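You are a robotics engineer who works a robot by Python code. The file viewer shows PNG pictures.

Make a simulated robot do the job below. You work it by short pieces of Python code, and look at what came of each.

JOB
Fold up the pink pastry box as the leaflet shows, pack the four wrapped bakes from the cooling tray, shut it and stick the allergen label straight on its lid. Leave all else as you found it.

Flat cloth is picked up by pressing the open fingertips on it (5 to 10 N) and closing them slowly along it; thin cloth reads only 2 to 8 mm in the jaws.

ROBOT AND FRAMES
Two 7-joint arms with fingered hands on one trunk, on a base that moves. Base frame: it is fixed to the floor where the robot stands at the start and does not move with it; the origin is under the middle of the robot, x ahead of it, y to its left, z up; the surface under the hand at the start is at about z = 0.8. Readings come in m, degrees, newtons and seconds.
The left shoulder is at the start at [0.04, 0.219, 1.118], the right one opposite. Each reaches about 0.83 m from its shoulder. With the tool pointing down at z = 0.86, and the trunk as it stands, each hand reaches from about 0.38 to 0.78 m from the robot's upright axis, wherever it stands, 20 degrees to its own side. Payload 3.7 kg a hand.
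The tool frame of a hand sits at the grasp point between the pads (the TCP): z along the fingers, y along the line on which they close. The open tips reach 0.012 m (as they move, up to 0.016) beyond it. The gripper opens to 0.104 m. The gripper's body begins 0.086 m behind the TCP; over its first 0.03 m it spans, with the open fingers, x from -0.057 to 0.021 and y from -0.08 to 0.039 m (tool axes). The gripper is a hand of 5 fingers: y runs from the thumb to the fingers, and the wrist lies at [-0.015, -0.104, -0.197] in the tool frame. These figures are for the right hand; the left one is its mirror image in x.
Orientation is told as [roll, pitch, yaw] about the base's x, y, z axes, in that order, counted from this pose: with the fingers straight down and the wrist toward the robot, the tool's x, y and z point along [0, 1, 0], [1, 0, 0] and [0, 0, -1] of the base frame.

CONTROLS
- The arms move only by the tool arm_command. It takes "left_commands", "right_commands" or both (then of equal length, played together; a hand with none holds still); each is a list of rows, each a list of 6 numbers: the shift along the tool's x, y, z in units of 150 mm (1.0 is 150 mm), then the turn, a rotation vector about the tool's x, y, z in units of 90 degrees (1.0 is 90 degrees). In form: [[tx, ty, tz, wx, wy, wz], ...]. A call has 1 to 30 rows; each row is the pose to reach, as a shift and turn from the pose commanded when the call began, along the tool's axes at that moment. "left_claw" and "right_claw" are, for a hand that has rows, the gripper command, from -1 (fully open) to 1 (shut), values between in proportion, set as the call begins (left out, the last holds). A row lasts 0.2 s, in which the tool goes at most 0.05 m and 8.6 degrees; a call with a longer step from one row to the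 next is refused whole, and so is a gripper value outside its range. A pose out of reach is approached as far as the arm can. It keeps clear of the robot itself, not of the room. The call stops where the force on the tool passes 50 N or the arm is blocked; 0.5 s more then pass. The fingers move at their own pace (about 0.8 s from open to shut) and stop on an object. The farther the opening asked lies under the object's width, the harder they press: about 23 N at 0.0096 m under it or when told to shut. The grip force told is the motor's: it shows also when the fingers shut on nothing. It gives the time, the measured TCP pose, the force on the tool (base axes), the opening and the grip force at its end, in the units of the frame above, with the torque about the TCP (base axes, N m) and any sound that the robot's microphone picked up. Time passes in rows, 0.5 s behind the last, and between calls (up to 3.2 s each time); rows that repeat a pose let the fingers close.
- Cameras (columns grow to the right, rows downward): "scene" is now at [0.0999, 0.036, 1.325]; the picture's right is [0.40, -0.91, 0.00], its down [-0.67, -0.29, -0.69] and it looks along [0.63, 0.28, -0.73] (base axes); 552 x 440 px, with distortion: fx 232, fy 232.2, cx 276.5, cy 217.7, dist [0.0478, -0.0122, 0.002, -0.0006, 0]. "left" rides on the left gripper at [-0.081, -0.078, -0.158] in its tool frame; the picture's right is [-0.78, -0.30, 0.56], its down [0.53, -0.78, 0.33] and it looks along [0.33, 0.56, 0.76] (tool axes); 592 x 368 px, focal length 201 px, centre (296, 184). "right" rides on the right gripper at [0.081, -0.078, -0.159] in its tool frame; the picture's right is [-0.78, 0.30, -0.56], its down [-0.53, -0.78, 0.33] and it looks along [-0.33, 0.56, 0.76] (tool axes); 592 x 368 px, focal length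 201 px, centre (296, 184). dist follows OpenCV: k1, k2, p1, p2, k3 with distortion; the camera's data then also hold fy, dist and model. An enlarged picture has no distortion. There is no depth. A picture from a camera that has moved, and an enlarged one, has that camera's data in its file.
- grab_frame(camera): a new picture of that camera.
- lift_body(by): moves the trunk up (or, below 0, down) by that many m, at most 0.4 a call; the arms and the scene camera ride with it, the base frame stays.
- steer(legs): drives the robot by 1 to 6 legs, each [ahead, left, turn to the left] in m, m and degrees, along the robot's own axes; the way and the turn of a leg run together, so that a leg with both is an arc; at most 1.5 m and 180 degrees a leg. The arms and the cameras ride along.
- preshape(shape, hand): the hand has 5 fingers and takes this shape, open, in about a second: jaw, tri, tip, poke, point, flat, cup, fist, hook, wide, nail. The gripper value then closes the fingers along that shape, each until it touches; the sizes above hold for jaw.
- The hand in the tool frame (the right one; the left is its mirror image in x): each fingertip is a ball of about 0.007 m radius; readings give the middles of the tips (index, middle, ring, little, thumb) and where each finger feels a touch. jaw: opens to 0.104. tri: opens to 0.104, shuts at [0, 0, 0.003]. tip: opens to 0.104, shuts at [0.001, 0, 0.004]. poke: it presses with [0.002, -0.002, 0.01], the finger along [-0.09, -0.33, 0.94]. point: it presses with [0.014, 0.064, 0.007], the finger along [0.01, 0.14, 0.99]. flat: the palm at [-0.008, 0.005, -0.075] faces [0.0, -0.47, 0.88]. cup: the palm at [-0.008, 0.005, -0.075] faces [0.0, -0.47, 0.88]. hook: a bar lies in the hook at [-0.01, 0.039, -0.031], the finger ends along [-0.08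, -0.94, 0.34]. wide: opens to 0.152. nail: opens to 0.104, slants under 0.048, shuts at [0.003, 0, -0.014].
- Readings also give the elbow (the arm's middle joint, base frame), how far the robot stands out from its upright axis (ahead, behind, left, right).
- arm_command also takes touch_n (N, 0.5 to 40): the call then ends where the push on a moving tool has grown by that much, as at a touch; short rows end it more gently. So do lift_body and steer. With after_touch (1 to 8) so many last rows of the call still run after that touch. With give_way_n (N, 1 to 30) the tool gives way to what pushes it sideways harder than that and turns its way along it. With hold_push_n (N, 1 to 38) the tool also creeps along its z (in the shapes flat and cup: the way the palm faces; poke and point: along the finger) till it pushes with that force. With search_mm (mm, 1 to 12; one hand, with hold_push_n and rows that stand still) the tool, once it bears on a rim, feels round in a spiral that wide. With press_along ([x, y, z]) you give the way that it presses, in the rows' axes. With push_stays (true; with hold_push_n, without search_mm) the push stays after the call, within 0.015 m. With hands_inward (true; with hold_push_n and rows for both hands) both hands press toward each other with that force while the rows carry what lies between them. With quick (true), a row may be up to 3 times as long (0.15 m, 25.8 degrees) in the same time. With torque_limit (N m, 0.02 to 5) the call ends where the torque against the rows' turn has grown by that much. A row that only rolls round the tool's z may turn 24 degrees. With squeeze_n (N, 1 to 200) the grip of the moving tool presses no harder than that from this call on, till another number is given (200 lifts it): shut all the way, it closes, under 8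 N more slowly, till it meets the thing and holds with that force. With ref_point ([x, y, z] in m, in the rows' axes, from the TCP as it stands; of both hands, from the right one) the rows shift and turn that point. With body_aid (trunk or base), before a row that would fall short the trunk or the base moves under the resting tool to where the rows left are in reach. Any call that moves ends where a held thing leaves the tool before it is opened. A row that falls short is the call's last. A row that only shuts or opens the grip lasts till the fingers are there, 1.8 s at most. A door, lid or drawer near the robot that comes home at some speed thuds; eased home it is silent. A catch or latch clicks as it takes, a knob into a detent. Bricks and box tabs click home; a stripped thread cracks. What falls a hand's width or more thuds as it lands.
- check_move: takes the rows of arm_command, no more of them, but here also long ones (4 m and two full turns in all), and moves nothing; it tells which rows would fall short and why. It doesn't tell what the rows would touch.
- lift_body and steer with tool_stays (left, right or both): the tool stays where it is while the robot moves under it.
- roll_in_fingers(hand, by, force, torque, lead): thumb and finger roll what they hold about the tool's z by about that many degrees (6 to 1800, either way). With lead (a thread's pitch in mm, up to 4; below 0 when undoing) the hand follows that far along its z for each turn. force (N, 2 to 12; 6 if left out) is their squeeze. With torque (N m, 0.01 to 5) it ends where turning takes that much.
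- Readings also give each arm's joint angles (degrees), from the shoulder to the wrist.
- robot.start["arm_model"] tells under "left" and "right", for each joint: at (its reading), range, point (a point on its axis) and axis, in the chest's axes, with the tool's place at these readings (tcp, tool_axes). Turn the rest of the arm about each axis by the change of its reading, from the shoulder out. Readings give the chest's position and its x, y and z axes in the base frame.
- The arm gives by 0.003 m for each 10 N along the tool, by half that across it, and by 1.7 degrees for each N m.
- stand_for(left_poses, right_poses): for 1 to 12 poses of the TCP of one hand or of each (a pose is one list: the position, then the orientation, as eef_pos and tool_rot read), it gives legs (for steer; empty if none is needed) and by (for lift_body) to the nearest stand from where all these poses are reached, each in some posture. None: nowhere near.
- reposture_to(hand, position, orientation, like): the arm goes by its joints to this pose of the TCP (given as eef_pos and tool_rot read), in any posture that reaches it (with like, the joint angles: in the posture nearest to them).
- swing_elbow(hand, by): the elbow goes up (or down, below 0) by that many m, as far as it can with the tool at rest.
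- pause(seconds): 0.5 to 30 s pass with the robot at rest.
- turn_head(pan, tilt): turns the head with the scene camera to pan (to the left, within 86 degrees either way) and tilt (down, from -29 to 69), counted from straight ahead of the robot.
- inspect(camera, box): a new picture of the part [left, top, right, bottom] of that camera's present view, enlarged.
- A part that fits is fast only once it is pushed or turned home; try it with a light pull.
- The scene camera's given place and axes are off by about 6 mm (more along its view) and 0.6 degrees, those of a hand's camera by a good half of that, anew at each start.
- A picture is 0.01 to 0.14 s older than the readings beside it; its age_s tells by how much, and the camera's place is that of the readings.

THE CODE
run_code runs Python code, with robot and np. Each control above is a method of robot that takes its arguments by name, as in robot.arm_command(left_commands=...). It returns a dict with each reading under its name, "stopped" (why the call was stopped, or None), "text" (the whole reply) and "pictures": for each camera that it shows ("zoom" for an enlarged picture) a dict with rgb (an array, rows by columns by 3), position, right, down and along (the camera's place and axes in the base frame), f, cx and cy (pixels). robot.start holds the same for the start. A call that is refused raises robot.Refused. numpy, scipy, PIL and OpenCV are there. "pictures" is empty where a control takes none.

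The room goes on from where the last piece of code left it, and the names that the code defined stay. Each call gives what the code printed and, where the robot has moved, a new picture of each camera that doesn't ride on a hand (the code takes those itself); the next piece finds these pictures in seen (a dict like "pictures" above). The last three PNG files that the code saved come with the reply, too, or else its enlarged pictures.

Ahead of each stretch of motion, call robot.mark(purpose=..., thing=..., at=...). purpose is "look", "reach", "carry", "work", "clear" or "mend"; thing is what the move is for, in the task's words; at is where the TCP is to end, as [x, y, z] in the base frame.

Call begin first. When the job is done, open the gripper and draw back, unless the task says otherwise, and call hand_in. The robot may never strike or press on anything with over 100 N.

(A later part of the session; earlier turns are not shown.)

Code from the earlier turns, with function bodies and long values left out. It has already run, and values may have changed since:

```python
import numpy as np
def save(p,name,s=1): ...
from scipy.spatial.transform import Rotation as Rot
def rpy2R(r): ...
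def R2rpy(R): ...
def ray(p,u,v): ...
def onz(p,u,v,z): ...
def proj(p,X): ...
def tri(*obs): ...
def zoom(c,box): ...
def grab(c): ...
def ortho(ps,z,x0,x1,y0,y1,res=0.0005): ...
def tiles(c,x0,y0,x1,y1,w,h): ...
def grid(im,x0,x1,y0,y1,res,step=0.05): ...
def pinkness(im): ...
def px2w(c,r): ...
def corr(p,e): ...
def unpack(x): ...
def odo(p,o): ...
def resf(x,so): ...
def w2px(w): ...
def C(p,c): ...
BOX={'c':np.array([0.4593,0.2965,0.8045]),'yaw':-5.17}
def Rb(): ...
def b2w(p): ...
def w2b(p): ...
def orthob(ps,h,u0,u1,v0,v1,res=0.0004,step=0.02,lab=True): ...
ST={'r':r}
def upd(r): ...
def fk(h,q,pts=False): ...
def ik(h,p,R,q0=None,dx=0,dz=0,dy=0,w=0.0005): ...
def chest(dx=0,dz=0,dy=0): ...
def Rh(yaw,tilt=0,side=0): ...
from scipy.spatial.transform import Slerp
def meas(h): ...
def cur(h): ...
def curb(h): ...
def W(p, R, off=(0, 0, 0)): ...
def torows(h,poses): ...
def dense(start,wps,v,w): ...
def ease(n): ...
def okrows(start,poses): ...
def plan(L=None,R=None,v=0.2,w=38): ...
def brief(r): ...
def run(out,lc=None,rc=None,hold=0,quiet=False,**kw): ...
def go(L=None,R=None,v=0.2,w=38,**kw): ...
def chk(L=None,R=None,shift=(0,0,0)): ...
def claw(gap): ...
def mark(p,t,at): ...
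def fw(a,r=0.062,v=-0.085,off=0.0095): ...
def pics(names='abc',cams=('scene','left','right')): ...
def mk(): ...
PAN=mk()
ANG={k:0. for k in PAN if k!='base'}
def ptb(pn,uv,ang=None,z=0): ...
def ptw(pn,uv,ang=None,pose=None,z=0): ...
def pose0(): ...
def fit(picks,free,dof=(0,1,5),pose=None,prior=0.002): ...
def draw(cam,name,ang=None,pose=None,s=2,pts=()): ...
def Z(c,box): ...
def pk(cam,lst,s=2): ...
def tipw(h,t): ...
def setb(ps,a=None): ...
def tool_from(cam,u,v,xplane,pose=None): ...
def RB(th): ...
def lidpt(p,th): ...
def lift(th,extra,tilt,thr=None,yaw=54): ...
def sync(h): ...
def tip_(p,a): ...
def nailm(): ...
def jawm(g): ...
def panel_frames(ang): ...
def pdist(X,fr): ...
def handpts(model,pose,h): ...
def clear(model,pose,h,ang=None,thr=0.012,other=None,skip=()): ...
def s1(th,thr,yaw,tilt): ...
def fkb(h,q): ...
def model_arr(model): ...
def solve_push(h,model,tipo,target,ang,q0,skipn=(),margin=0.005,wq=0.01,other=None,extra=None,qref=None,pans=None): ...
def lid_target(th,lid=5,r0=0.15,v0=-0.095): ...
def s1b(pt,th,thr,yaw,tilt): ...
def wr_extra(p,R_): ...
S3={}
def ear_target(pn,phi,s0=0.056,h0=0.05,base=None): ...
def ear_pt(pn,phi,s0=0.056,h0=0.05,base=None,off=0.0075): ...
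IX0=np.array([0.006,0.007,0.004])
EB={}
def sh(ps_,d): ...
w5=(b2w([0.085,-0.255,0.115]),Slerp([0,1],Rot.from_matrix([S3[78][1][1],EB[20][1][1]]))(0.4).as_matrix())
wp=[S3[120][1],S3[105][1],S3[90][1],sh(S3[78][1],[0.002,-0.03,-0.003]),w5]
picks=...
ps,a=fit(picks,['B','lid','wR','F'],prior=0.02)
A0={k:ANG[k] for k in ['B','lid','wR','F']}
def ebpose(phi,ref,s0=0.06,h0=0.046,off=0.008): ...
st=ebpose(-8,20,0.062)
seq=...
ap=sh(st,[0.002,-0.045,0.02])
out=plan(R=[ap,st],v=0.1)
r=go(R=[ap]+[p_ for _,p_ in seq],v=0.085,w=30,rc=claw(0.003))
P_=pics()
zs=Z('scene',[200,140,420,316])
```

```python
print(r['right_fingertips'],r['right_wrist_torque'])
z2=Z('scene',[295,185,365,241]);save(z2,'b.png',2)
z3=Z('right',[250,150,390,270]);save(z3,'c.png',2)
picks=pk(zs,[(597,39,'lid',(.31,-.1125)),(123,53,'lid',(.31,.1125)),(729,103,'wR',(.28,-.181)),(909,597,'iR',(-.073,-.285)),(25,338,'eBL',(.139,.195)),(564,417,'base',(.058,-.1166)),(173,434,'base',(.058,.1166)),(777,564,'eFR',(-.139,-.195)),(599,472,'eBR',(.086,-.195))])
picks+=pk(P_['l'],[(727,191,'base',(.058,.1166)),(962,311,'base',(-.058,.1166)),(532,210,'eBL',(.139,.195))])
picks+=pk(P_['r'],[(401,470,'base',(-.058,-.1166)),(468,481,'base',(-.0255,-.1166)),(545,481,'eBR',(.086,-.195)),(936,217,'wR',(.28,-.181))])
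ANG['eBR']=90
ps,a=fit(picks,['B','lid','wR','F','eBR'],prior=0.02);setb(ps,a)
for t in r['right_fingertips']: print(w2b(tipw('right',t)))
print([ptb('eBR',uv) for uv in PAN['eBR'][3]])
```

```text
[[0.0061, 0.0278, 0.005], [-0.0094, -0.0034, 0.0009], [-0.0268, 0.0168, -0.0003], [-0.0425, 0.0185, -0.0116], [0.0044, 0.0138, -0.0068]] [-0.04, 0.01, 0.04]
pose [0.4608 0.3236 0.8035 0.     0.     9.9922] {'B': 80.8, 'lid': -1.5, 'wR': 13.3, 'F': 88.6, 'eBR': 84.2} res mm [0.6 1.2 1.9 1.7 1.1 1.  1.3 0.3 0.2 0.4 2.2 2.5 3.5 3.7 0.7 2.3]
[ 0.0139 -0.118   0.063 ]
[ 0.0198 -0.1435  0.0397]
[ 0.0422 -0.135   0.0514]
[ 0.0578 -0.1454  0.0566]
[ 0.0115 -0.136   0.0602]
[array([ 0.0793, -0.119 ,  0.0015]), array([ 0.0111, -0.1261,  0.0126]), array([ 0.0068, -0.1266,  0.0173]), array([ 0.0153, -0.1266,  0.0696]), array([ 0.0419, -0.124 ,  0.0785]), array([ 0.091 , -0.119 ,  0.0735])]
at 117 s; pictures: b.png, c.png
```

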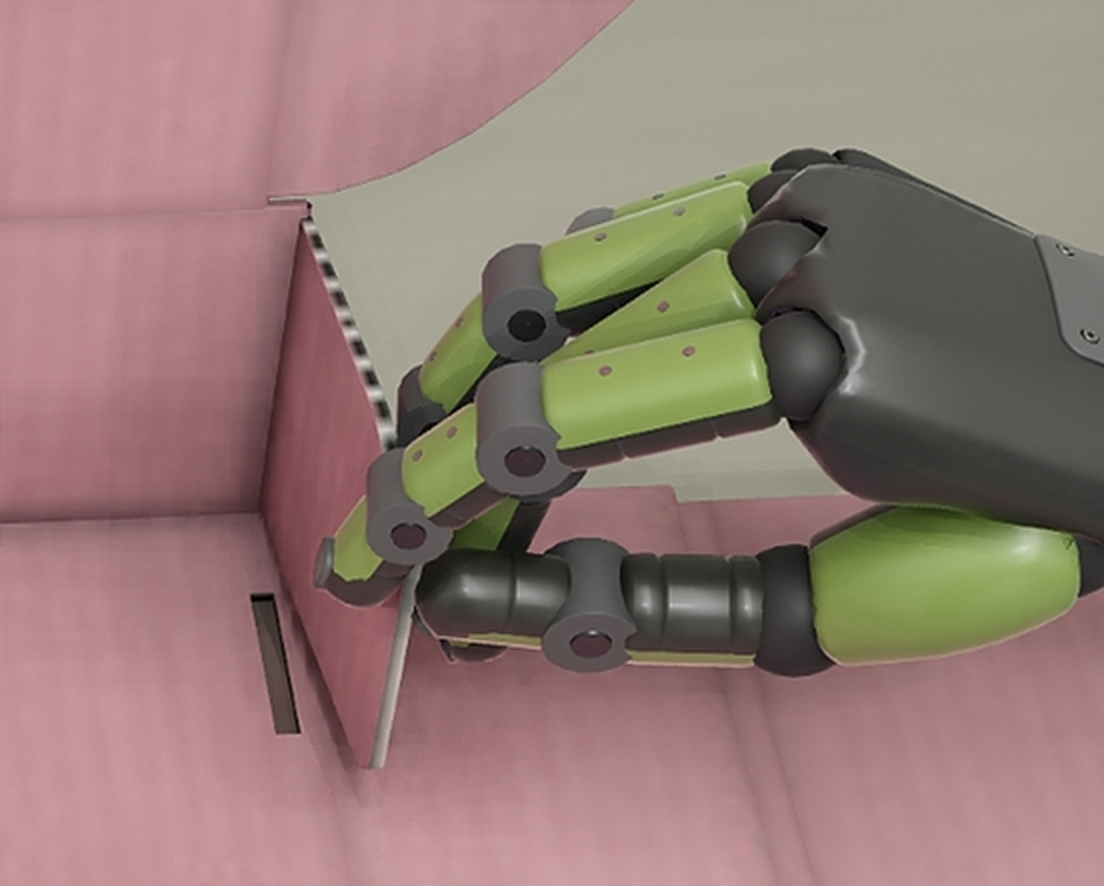

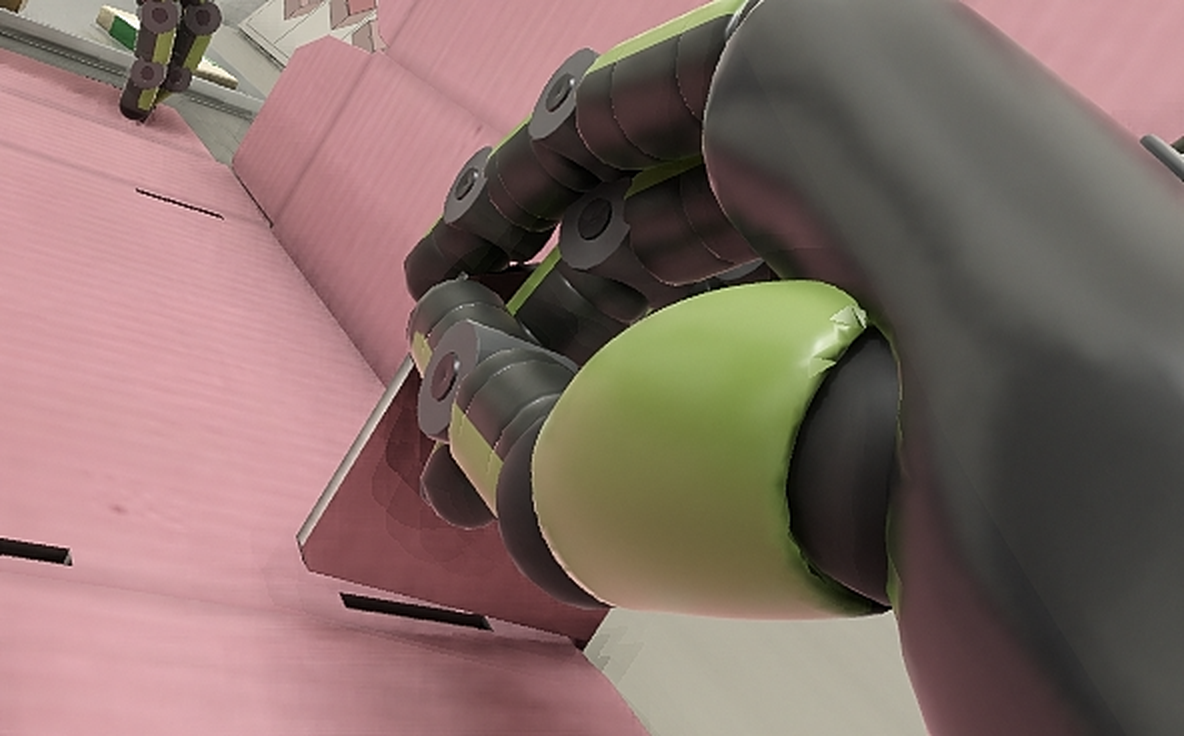

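```python
sync('right')
pr,Rr=curb('right');print(pr)
wp=[W(pr+[-0.006,-0.003,0.012],Rr),W(pr+[-0.010,-0.015,0.022],Rr),W(pr+[0.0,-0.05,0.022],Rr),W(pr+[0.03,-0.08,0.01],Rb().T@EB[40][1][1])]
print([clear(jawm(0.01),w_,'right',thr=0.008,skip=['eBR']) for w_ in wp])
mark('mend','right back ear of the box: free the finger',wp[-1][0])
r=go(R=wp,v=0.07,rc=claw(0.022),squeeze_n=3)
print(r['right_fingertips'])
P_=pics()
zs=Z('scene',[180,100,420,292]);save(zs,'a.png',2)
```

```text
[ 0.0118 -0.1403  0.0448]
[{}, {}, {}, {}]
t=118.9 stopped=None
 l p=[-0.0043  0.2461  0.0099] rpy=[  0.   -1.  -13.3] F=[ 0.7  2.4 30.5] gap=0.0848 gf=1.3 q=[ 48  65 -76 119  31 -53  59]
 r p=[ 0.0414 -0.2187  0.0567] rpy=[  8.6 -40.9  67.6] F=[-0.9  0.2  0.6] gap=0.0207 gf=0.1 q=[ 30  33 -12  62 112 -83 -82]
 # left_still pressing with: 32
 # left_touch: [[-0.0089, 0.053, 0.0107], [0.0084, 0.0514, 0.0108], -, -, [-0.0029, -0.0605, 0.0094]]
 # right joints allow a turn about the tool's z of: [240.0, -90.0]
[[0.0064, 0.0184, 0.0042], [-0.0107, 0.0177, 0.0041], [-0.0264, 0.019, 0.0016], [-0.0433, 0.0201, -0.0122], [0.0005, -0.0188, 0.0031]]
at 119 s; pictures: scene, b.png, c.png, a.png
```

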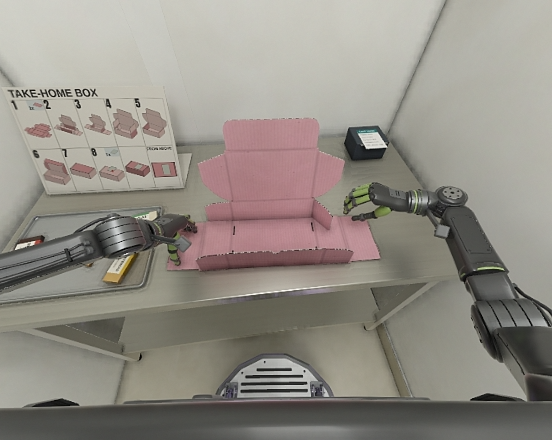

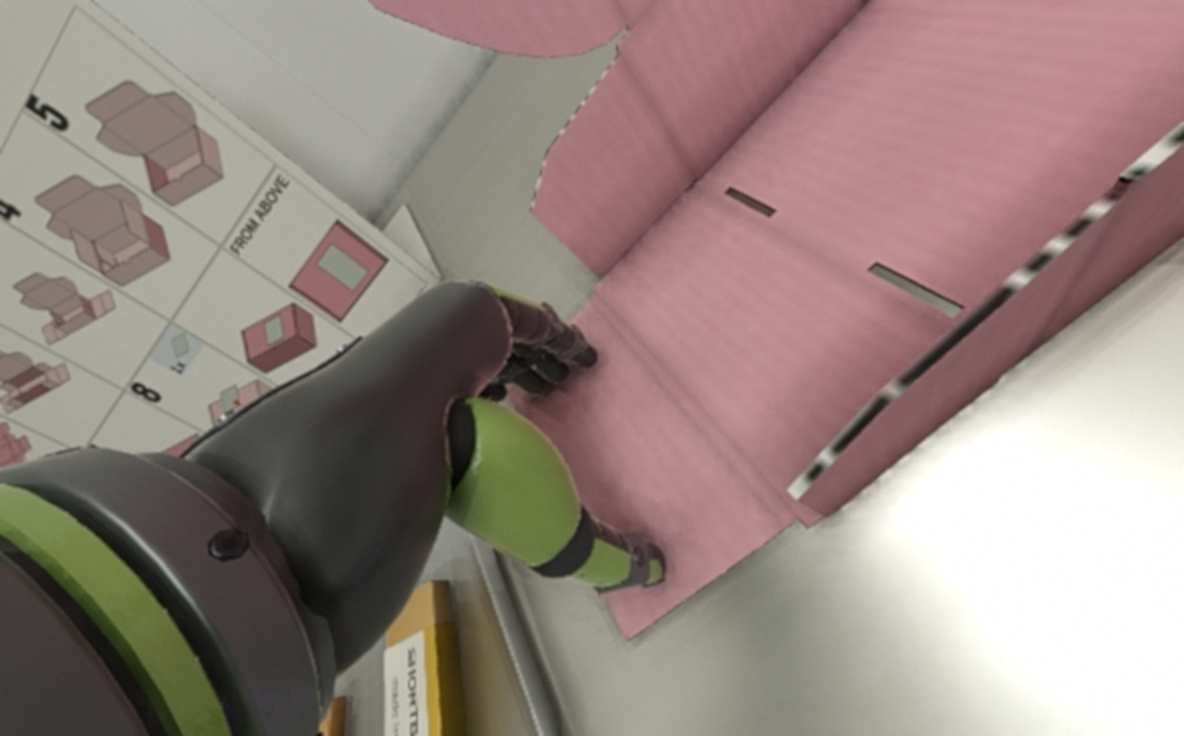

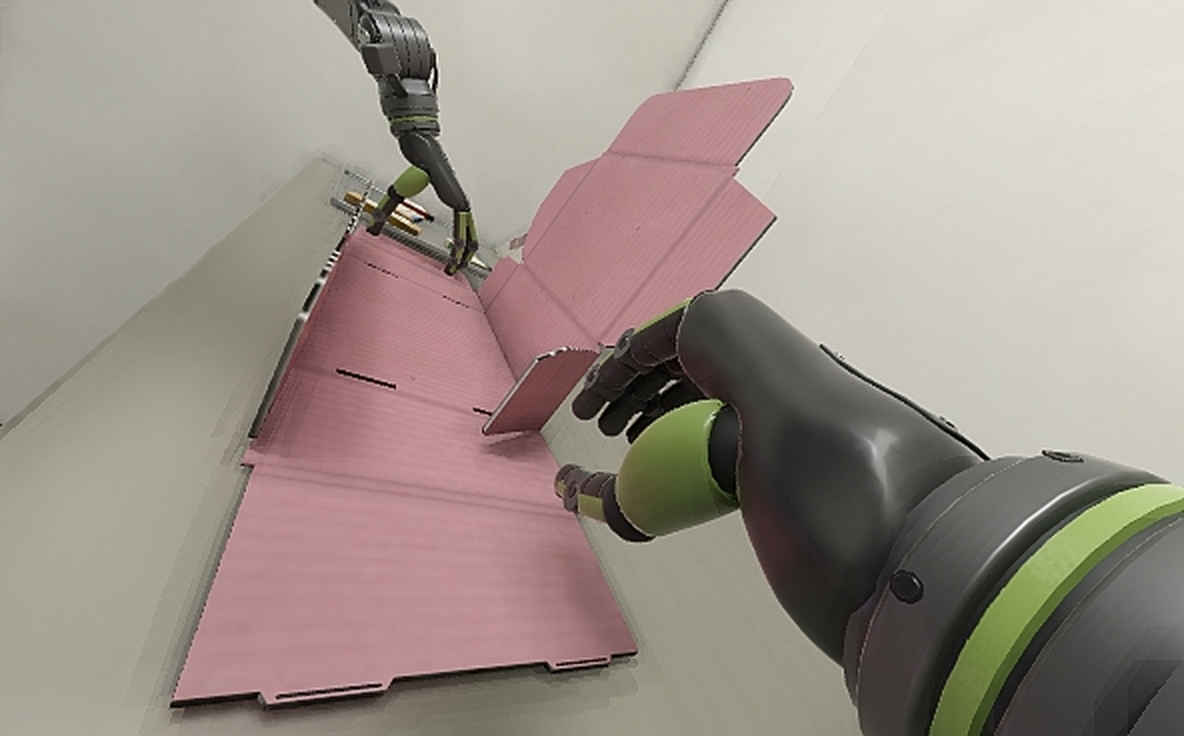

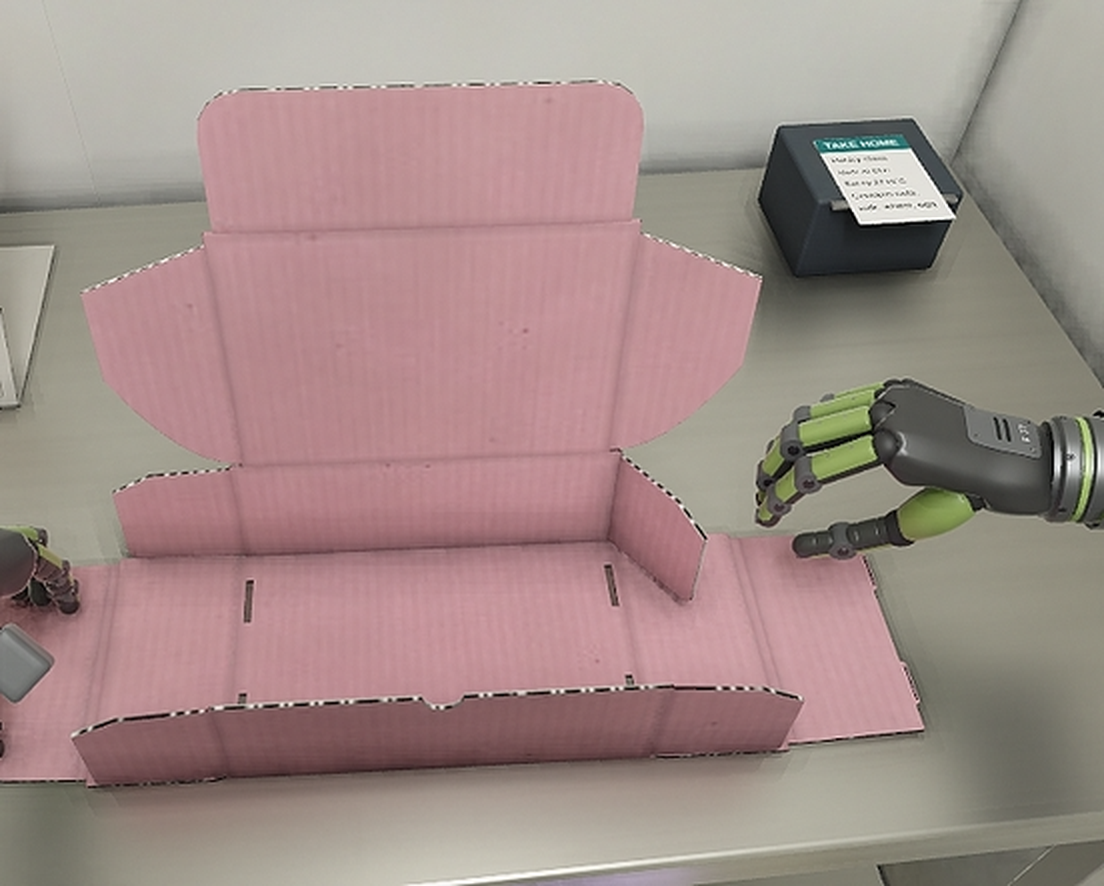

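```python
picks=pk(zs,[(640,219,'lid',(.31,-.1125)),(205,234,'lid',(.31,.1125)),(761,278,'wR',(.28,-.181)),(82,295,'wL',(.28,.181)),(923,730,'iR',(-.073,-.285)),(113,493,'eBL',(.139,.195)),(608,565,'base',(.058,-.1166)),(250,580,'base',(.058,.1166)),(802,699,'eFR',(-.139,-.195)),(73,736,'eFL',(-.139,.195)),(692,598,'eBR',(.086,-.195)),(705,540,'eBR',(.139,-.195)),(619,450,'B',(.157,-.1205))])
picks+=pk(P_['l'],[(727,191,'base',(.058,.1166)),(962,311,'base',(-.058,.1166)),(532,210,'eBL',(.139,.195)),(624,32,'B',(.157,.1205))])
picks+=pk(P_['r'],[(337,371,'base',(-.058,-.1166)),(395,386,'base',(-.0255,-.1166)),(483,430,'eBR',(.086,-.195)),(774,217,'wR',(.28,-.181)),(174,701,'iR',(-.073,-.285)),(636,651,'iR',(.073,-.285)),(739,167,'lid',(.31,-.1125))])
ANG['eBR']=50
ps,a=fit(picks,['B','lid','wR','F','eBR'],prior=0.02);setb(ps,a)
```

```text
pose [ 0.4611  0.3236  0.8035  0.      0.     10.0148] {'B': 81.9, 'lid': -0.0, 'wR': 8.2, 'F': 88.2, 'eBR': 55.6} res mm [3.3 2.5 2.2 0.4 1.7 1.5 0.6 1.3 1.1 0.6 1.4 0.6 2.8 0.7 2.4 2.7 8.7 1.7 2.2 1.5 1.9 2.9 3.6 3.7]
at 119 s; pictures: none, as the robot has not moved
```

```python
A0={k:ANG[k] for k in ['B','lid','wR','F']}
IX2=np.array([0.0064,0.0184,0.0042])
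def ebpose(phi,ref,s0=0.059,h0=0.046,off=0.008): return W(ear_pt('eBR',phi,s0,h0,off=off),Rb().T@EB[ref][1][1],IX2)
seq=[(50,ebpose(48,60)),(65,ebpose(65,60)),(82,ebpose(82,80)),(100,ebpose(100,100)),(120,ebpose(120,120,off=0.009)),(140,ebpose(140,137,off=0.009))]
for phi,p_ in seq: print(phi,w2b(p_[0]).round(3),clear(jawm(0.021),p_,'right',{'eBR':min(max(phi,55),137)},thr=0.01))
sync('right')
mark('work','right back ear of the box: fold in',seq[-1][1][0])
r=go(R=[p_ for _,p_ in seq],v=0.07,w=28,squeeze_n=200)
P_=pics()
zs=Z('scene',[180,100,420,292]);save(zs,'a.png',2)
```

```text
50 [ 0.05  -0.184  0.039] {'ixD/eBR': 8}
65 [ 0.038 -0.171  0.041] {'ixD/eBR': 1}
82 [ 0.031 -0.155  0.041] {'ixD/eBR': 1, 'miD/eBR': 6}
100 [ 0.026 -0.135  0.039] {'ixD/eBR': 1, 'miD/eBR': 1, 'riD/eBR': 5}
120 [ 0.025 -0.114  0.038] {'ixD/eBR': 2, 'miD/eBR': 0, 'riD/eBR': 2}
140 [ 0.031 -0.093  0.037] {'cuff/eFR': 5, 'ixD/eBR': -1, 'miD/eBR': -3, 'riD/eBR': -1, 'liD/eBR': 9}
t=122.2 stopped=None
 l p=[-0.0048  0.2462  0.0099] rpy=[  0.   -1.  -13.3] F=[ 2.4  2.4 30. ] gap=0.0848 gf=0.1 q=[ 48  65 -76 119  31 -53  58]
 r p=[ 0.0281 -0.0921  0.0374] rpy=[ 33.2 -48.5  20.4] F=[-1.2 -0.5  0.3] gap=0.0207 gf=0.1 q=[  3  18  -9  91 107 -40 -67]
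 # left_still pressing with: 32
 # left_touch: [[-0.0083, 0.052, 0.0105], [0.0094, 0.0514, 0.0112], -, -, [-0.0025, -0.0593, 0.0091]]
 # right_touch: [-, [-0.016, 0.0228, 0.0078], -, -, -]
 # right joints allow a turn about the tool's z of: [20.0, -150.0]
at 122 s; pictures: scene, b.png, c.png, a.png
```

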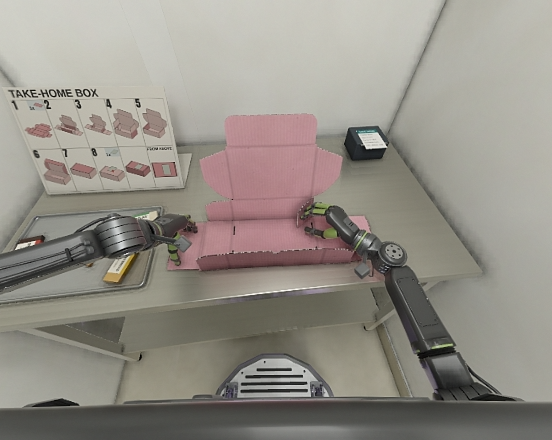

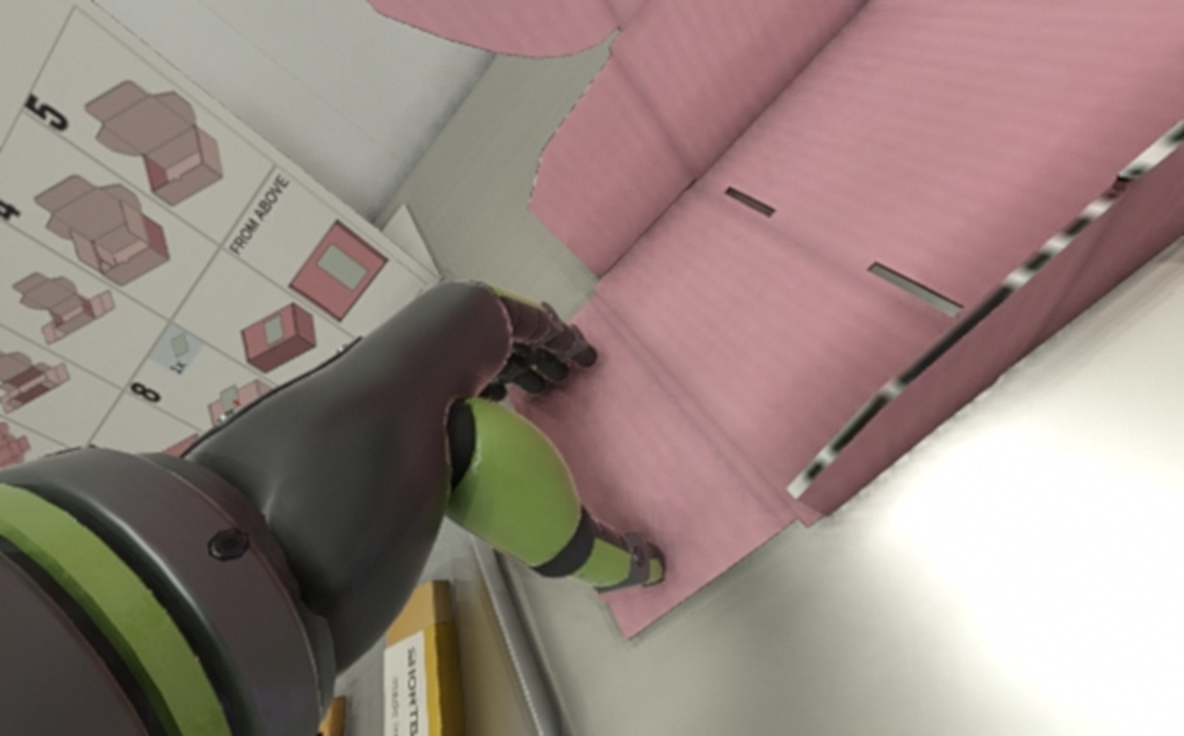

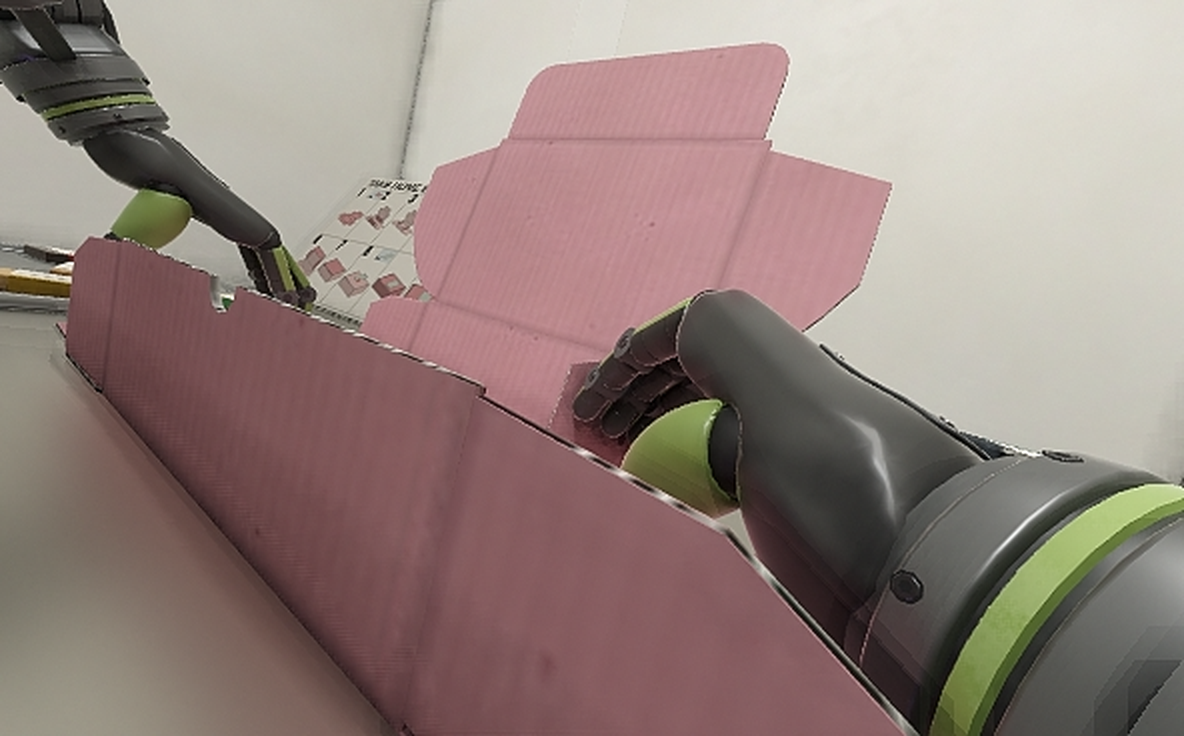

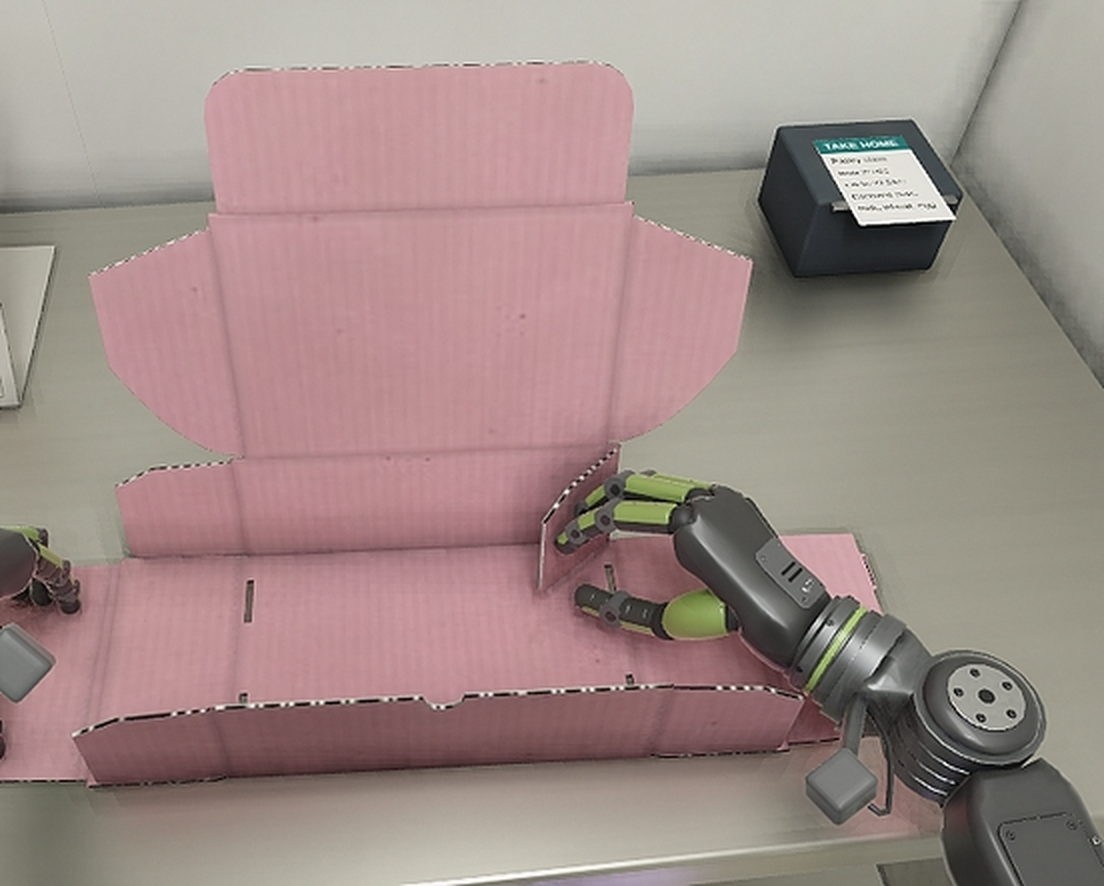

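```python
import inspect as _i
P=pics()
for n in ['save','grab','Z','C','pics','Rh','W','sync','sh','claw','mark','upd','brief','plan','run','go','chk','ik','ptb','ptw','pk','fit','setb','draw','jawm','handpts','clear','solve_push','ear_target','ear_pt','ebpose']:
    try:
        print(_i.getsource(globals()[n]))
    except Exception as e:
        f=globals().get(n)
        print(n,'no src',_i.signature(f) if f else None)
print(ANG,BOX,A0)
```

```text
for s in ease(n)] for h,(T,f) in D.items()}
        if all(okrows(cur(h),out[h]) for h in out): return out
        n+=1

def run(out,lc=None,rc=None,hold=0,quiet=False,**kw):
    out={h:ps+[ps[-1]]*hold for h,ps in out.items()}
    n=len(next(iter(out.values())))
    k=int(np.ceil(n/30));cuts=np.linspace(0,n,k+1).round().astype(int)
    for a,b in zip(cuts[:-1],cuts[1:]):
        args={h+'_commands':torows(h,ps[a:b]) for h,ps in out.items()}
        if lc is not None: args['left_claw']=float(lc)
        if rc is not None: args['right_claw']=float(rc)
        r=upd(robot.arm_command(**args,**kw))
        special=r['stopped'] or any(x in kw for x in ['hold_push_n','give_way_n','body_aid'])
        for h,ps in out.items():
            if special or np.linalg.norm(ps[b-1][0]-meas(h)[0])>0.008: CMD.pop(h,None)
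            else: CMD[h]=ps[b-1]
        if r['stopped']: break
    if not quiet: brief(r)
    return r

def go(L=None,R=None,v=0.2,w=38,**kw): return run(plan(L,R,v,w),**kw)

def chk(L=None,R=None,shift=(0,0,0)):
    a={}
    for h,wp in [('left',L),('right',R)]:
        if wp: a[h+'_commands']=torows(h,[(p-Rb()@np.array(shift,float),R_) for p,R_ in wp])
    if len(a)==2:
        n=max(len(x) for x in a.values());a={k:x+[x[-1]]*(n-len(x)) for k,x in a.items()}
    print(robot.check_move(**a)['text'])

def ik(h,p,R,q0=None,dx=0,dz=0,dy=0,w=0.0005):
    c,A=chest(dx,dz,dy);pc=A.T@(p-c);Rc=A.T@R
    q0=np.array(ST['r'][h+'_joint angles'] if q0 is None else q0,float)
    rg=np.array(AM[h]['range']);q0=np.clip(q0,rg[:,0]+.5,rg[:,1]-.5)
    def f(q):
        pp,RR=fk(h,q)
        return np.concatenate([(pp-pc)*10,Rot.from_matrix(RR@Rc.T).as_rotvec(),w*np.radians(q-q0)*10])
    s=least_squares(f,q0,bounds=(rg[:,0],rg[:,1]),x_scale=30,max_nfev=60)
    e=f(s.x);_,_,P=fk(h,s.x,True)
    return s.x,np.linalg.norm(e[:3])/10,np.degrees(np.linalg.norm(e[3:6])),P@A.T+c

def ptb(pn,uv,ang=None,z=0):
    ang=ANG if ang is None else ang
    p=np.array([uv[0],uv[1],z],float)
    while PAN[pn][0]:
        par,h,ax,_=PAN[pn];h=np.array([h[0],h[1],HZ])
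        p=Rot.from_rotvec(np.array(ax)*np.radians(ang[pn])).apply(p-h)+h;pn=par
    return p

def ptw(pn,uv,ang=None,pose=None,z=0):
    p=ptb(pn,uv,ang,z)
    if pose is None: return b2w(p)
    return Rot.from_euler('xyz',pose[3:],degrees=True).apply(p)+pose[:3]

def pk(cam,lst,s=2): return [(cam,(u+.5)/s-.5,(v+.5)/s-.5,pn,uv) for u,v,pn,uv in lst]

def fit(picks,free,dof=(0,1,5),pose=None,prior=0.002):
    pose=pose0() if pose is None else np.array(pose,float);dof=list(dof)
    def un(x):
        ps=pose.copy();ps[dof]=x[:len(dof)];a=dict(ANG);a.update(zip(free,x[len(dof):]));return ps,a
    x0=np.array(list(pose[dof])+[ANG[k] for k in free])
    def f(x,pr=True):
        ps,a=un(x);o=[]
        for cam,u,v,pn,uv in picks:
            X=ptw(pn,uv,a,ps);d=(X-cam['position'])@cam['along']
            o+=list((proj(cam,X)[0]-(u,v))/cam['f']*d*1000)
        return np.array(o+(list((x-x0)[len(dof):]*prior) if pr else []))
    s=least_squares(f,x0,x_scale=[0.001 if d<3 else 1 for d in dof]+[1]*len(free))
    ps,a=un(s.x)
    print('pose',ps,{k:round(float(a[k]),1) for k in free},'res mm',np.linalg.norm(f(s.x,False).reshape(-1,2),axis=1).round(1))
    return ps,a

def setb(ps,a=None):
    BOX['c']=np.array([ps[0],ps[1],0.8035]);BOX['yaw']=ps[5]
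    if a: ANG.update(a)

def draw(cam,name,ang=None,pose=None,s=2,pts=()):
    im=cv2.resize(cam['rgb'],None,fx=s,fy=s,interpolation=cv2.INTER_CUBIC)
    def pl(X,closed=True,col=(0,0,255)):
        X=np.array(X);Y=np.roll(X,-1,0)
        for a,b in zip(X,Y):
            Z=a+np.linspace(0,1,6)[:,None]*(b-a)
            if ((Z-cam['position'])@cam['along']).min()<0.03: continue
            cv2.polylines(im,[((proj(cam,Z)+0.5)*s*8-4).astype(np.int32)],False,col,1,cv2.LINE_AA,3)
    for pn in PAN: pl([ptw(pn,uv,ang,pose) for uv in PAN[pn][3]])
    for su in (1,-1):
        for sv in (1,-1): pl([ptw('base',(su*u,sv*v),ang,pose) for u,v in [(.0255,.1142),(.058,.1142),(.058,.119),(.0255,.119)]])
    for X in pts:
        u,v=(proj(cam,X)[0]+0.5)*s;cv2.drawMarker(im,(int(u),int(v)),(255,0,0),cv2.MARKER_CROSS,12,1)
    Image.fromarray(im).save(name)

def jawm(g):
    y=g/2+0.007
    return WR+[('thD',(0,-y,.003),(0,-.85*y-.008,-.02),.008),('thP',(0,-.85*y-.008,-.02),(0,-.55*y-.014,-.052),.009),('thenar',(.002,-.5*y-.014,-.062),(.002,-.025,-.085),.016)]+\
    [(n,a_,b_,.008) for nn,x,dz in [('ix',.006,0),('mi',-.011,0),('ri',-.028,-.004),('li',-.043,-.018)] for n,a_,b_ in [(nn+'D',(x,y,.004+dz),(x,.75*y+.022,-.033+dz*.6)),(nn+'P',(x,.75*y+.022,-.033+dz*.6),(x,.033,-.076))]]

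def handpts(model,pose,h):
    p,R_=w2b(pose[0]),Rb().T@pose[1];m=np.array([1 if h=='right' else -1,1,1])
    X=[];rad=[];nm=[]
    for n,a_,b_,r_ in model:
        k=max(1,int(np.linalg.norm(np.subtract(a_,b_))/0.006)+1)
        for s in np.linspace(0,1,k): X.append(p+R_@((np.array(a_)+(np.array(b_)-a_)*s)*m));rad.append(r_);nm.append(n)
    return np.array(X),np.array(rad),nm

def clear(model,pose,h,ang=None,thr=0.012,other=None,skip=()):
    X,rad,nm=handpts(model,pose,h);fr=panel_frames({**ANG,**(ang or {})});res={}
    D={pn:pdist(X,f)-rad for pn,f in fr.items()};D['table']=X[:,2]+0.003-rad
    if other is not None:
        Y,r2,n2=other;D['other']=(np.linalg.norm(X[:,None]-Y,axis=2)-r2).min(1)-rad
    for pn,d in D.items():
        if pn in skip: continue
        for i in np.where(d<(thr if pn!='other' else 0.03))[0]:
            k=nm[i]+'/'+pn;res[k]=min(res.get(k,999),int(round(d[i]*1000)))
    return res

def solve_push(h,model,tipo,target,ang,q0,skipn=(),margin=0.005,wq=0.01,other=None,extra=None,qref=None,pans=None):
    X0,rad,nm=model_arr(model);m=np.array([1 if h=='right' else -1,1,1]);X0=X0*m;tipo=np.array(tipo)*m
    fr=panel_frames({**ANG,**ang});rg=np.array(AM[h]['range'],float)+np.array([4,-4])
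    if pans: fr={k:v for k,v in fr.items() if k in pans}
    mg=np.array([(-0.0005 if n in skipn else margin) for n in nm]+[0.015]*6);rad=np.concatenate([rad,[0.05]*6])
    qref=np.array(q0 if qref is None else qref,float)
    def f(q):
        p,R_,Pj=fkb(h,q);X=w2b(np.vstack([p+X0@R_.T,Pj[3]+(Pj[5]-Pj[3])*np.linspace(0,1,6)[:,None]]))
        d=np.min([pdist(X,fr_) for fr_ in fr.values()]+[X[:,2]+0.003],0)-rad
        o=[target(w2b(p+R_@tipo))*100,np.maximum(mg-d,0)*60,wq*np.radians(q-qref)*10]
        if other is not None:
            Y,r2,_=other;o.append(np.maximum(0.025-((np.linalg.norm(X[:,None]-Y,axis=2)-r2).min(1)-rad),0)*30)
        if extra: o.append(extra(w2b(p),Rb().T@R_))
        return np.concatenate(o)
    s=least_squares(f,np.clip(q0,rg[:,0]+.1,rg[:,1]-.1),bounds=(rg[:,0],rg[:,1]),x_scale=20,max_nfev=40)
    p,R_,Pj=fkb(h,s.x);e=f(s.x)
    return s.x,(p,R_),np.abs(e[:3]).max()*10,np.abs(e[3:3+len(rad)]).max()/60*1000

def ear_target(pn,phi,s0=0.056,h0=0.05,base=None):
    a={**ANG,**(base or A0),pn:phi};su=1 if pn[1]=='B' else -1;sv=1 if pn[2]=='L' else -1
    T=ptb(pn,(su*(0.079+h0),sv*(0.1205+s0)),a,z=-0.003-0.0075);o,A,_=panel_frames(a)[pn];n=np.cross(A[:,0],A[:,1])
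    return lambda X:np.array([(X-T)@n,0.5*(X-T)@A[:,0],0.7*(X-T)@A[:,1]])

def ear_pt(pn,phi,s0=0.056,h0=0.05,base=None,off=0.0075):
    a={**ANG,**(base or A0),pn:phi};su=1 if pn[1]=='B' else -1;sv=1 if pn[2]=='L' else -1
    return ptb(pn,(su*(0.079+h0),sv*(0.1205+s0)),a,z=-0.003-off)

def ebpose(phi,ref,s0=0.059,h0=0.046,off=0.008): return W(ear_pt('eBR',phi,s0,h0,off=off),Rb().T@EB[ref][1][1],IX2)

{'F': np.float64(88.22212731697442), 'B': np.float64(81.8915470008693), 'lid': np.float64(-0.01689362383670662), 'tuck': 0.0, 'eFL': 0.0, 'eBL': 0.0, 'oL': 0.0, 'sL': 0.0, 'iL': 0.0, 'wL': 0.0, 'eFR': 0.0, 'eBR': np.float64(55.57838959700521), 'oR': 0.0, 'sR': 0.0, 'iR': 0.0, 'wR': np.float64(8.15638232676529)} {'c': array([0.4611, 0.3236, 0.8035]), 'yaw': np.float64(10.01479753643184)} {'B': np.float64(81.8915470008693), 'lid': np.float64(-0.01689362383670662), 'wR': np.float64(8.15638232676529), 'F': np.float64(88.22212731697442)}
at 122 s; pictures: a.png, b.png, c.png
```

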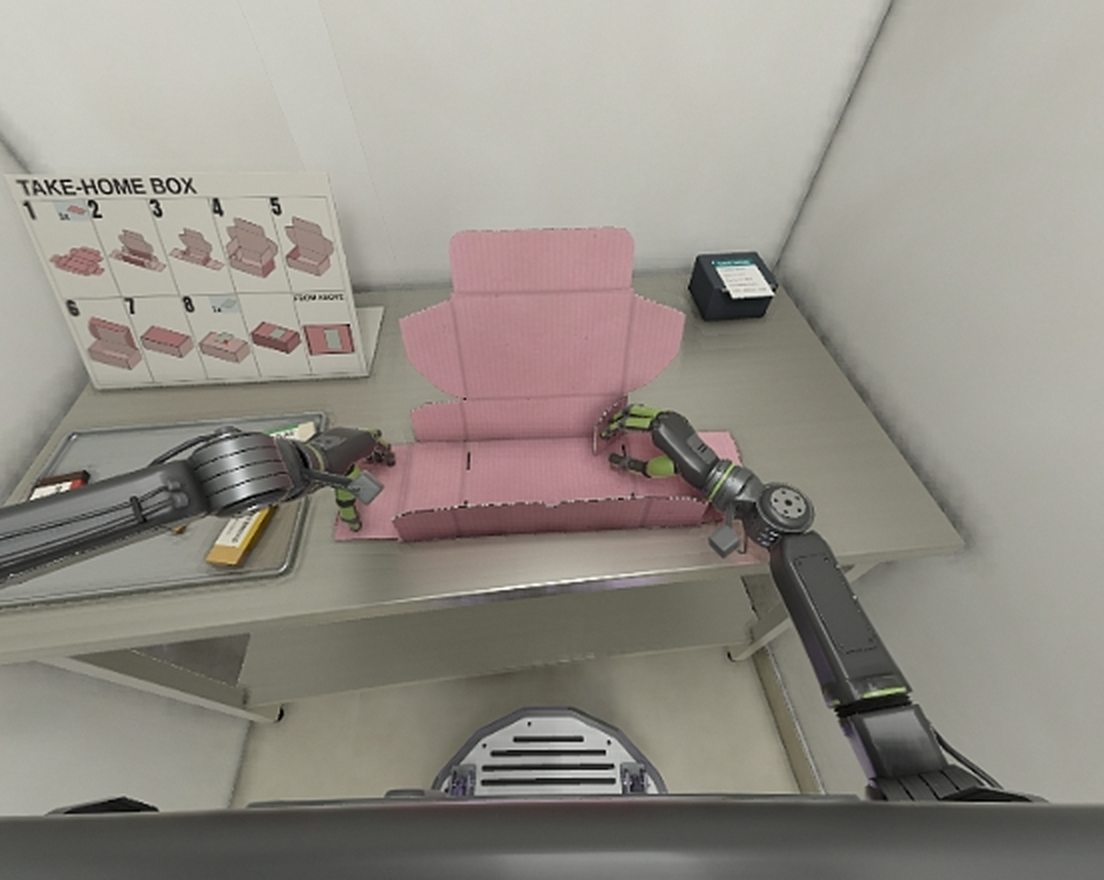

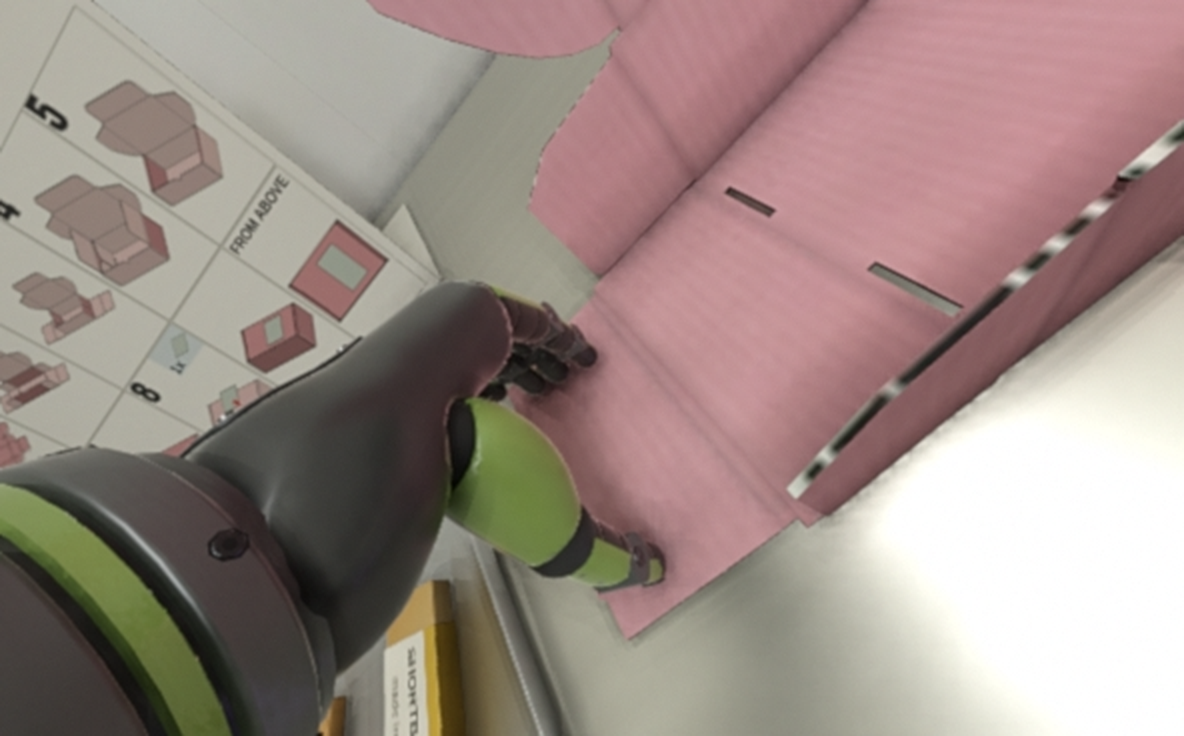

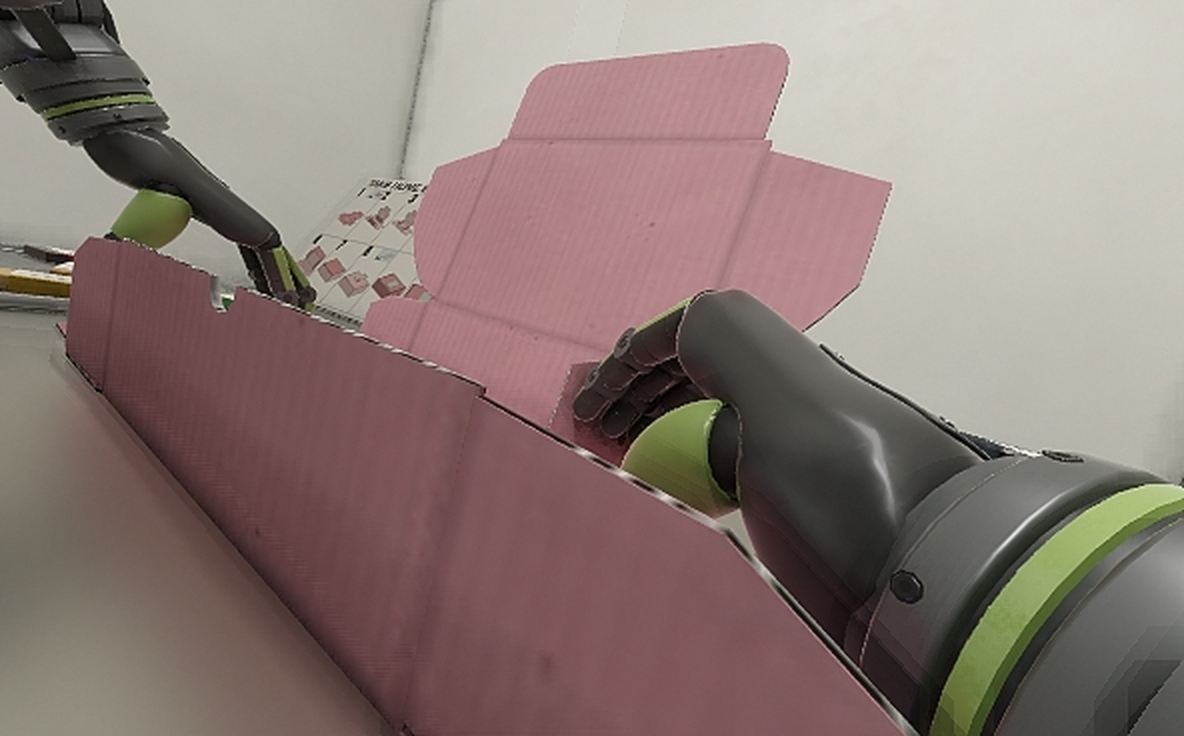

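```python
for k,v in PAN.items():
    if k in('base','F','B','lid','tuck','eFR','eBR','oR','sR','iR','wR'): print(k,np.round(v[3],4).tolist())
print(ST['r']['text'])
for phi,ps in seq: print(phi,w2b(ps[0]).round(3),R2rpy(Rb().T@ps[1]))
```

```text
base [[-0.079, -0.124], [0.079, -0.124], [0.079, 0.124], [-0.079, 0.124]]
F [[-0.079, -0.1205], [-0.157, -0.1205], [-0.157, -0.01], [-0.147, 0.0], [-0.157, 0.01], [-0.157, 0.1205], [-0.079, 0.1205]]
B [[0.079, -0.1205], [0.157, -0.1205], [0.157, 0.1205], [0.079, 0.1205]]
lid [[0.157, -0.1125], [0.31, -0.1125], [0.31, 0.1125], [0.157, 0.1125]]
tuck [[0.31, -0.107], [0.365, -0.107], [0.378, -0.1], [0.383, -0.087], [0.383, 0.087], [0.378, 0.1], [0.365, 0.107], [0.31, 0.107]]
eFR [[-0.082, -0.1205], [-0.082, -0.19], [-0.086, -0.195], [-0.139, -0.195], [-0.152, -0.17], [-0.155, -0.1205]]
eBR [[0.082, -0.1205], [0.082, -0.19], [0.086, -0.195], [0.139, -0.195], [0.152, -0.17], [0.155, -0.1205]]
oR [[-0.08, -0.124], [-0.08, -0.202], [0.08, -0.202], [0.08, -0.124]]
sR [[-0.076, -0.202], [-0.076, -0.209], [0.076, -0.209], [0.076, -0.202]]
iR [[-0.076, -0.209], [-0.073, -0.285], [0.073, -0.285], [0.076, -0.209]]
wR [[0.158, -0.1125], [0.162, -0.127], [0.175, -0.145], [0.195, -0.163], [0.224, -0.181], [0.28, -0.181], [0.304, -0.1125]]
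clock: 122.2
left_eef_pos: [0.4135, 0.5652, 0.8134]
left_tool_rot: [0.0, -1.0, -3.3]
left_contact_force: [1.9, 2.8, 30.0]
left_still pressing with: 32
left_wrist_torque: [0.09, 0.42, 0.12]
left_finger_gap: 0.0848
left_finger_force: 0.1
left_shape: jaw
left_fingertips: [[-0.0057, 0.049, 0.0041], [0.0125, 0.0512, 0.0029], [0.0265, 0.05, -0.0009], [0.0419, 0.0487, -0.0157], [0.0003, -0.0541, 0.0018]]
left_touch: [[-0.0083, 0.052, 0.0105], [0.0094, 0.0514, 0.0112], -, -, [-0.0025, -0.0593, 0.0091]]
left_joint angles: [48.3, 65.2, -76.1, 118.7, 30.8, -52.7, 58.5]
left_elbow: [0.1004, 0.7844, 1.0823]
right_eef_pos: [0.5048, 0.2378, 0.8409]
right_tool_rot: [33.2, -48.5, 30.4]
right_contact_force: [-1.1, -0.7, 0.3]
right_wrist_torque: [-0.04, -0.03, -0.03]
right_finger_gap: 0.0207
right_finger_force: 0.1
right_shape: jaw
right_fingertips: [[0.0064, 0.0184, 0.0042], [-0.0107, 0.0177, 0.0041], [-0.0264, 0.019, 0.0016], [-0.0433, 0.0201, -0.0122], [0.0005, -0.0188, 0.0031]]
right_touch: [-, [-0.016, 0.0228, 0.0078], -, -, -]
right_joint angles: [2.9, 18.0, -8.8, 91.4, 107.2, -40.5, -67.0]
right_elbow: [0.1228, -0.0314, 0.8759]
right joints allow a turn about the tool's z of: [20.0, -150.0]
trunk travel left (down, up): [-0.415, 0.056]
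robot x, y, heading: [0.0087, 0.2687, 7.1]
stands out: [0.539, 0.335, 0.568, 0.378]
chest position: [0.0085, 0.2681, 1.1782]
chest axes: [[0.9924, 0.1228, 0.0015], [-0.1228, 0.9924, 0.0007], [-0.0014, -0.0009, 1.0]]
head pan, tilt: [-0.1, 52.0]
50 [ 0.05  -0.184  0.039] [ 10.2492 -41.7615  70.0096]
65 [ 0.038 -0.171  0.041] [ 10.2492 -41.7615  70.0096]
82 [ 0.031 -0.155  0.041] [ 12.7505 -43.7891  70.2435]
100 [ 0.026 -0.135  0.039] [ 26.3575 -48.4407  57.1572]
120 [ 0.025 -0.114  0.038] [ 30.6051 -48.4358  39.8237]
140 [ 0.031 -0.093  0.037] [ 33.6154 -48.7169  19.9245]
at 122 s; pictures: none, as the robot has not moved
```

```python
z=Z('scene',[255,170,365,270]);
a=dict(ANG);a['eBR']=132;a['B']=79
draw(z,'a.png',a,s=2)
z2=Z('right',[230,120,420,260]);draw(z2,'b.png',a,s=2)
```

```text
at 122 s; pictures: a.png, b.png
```

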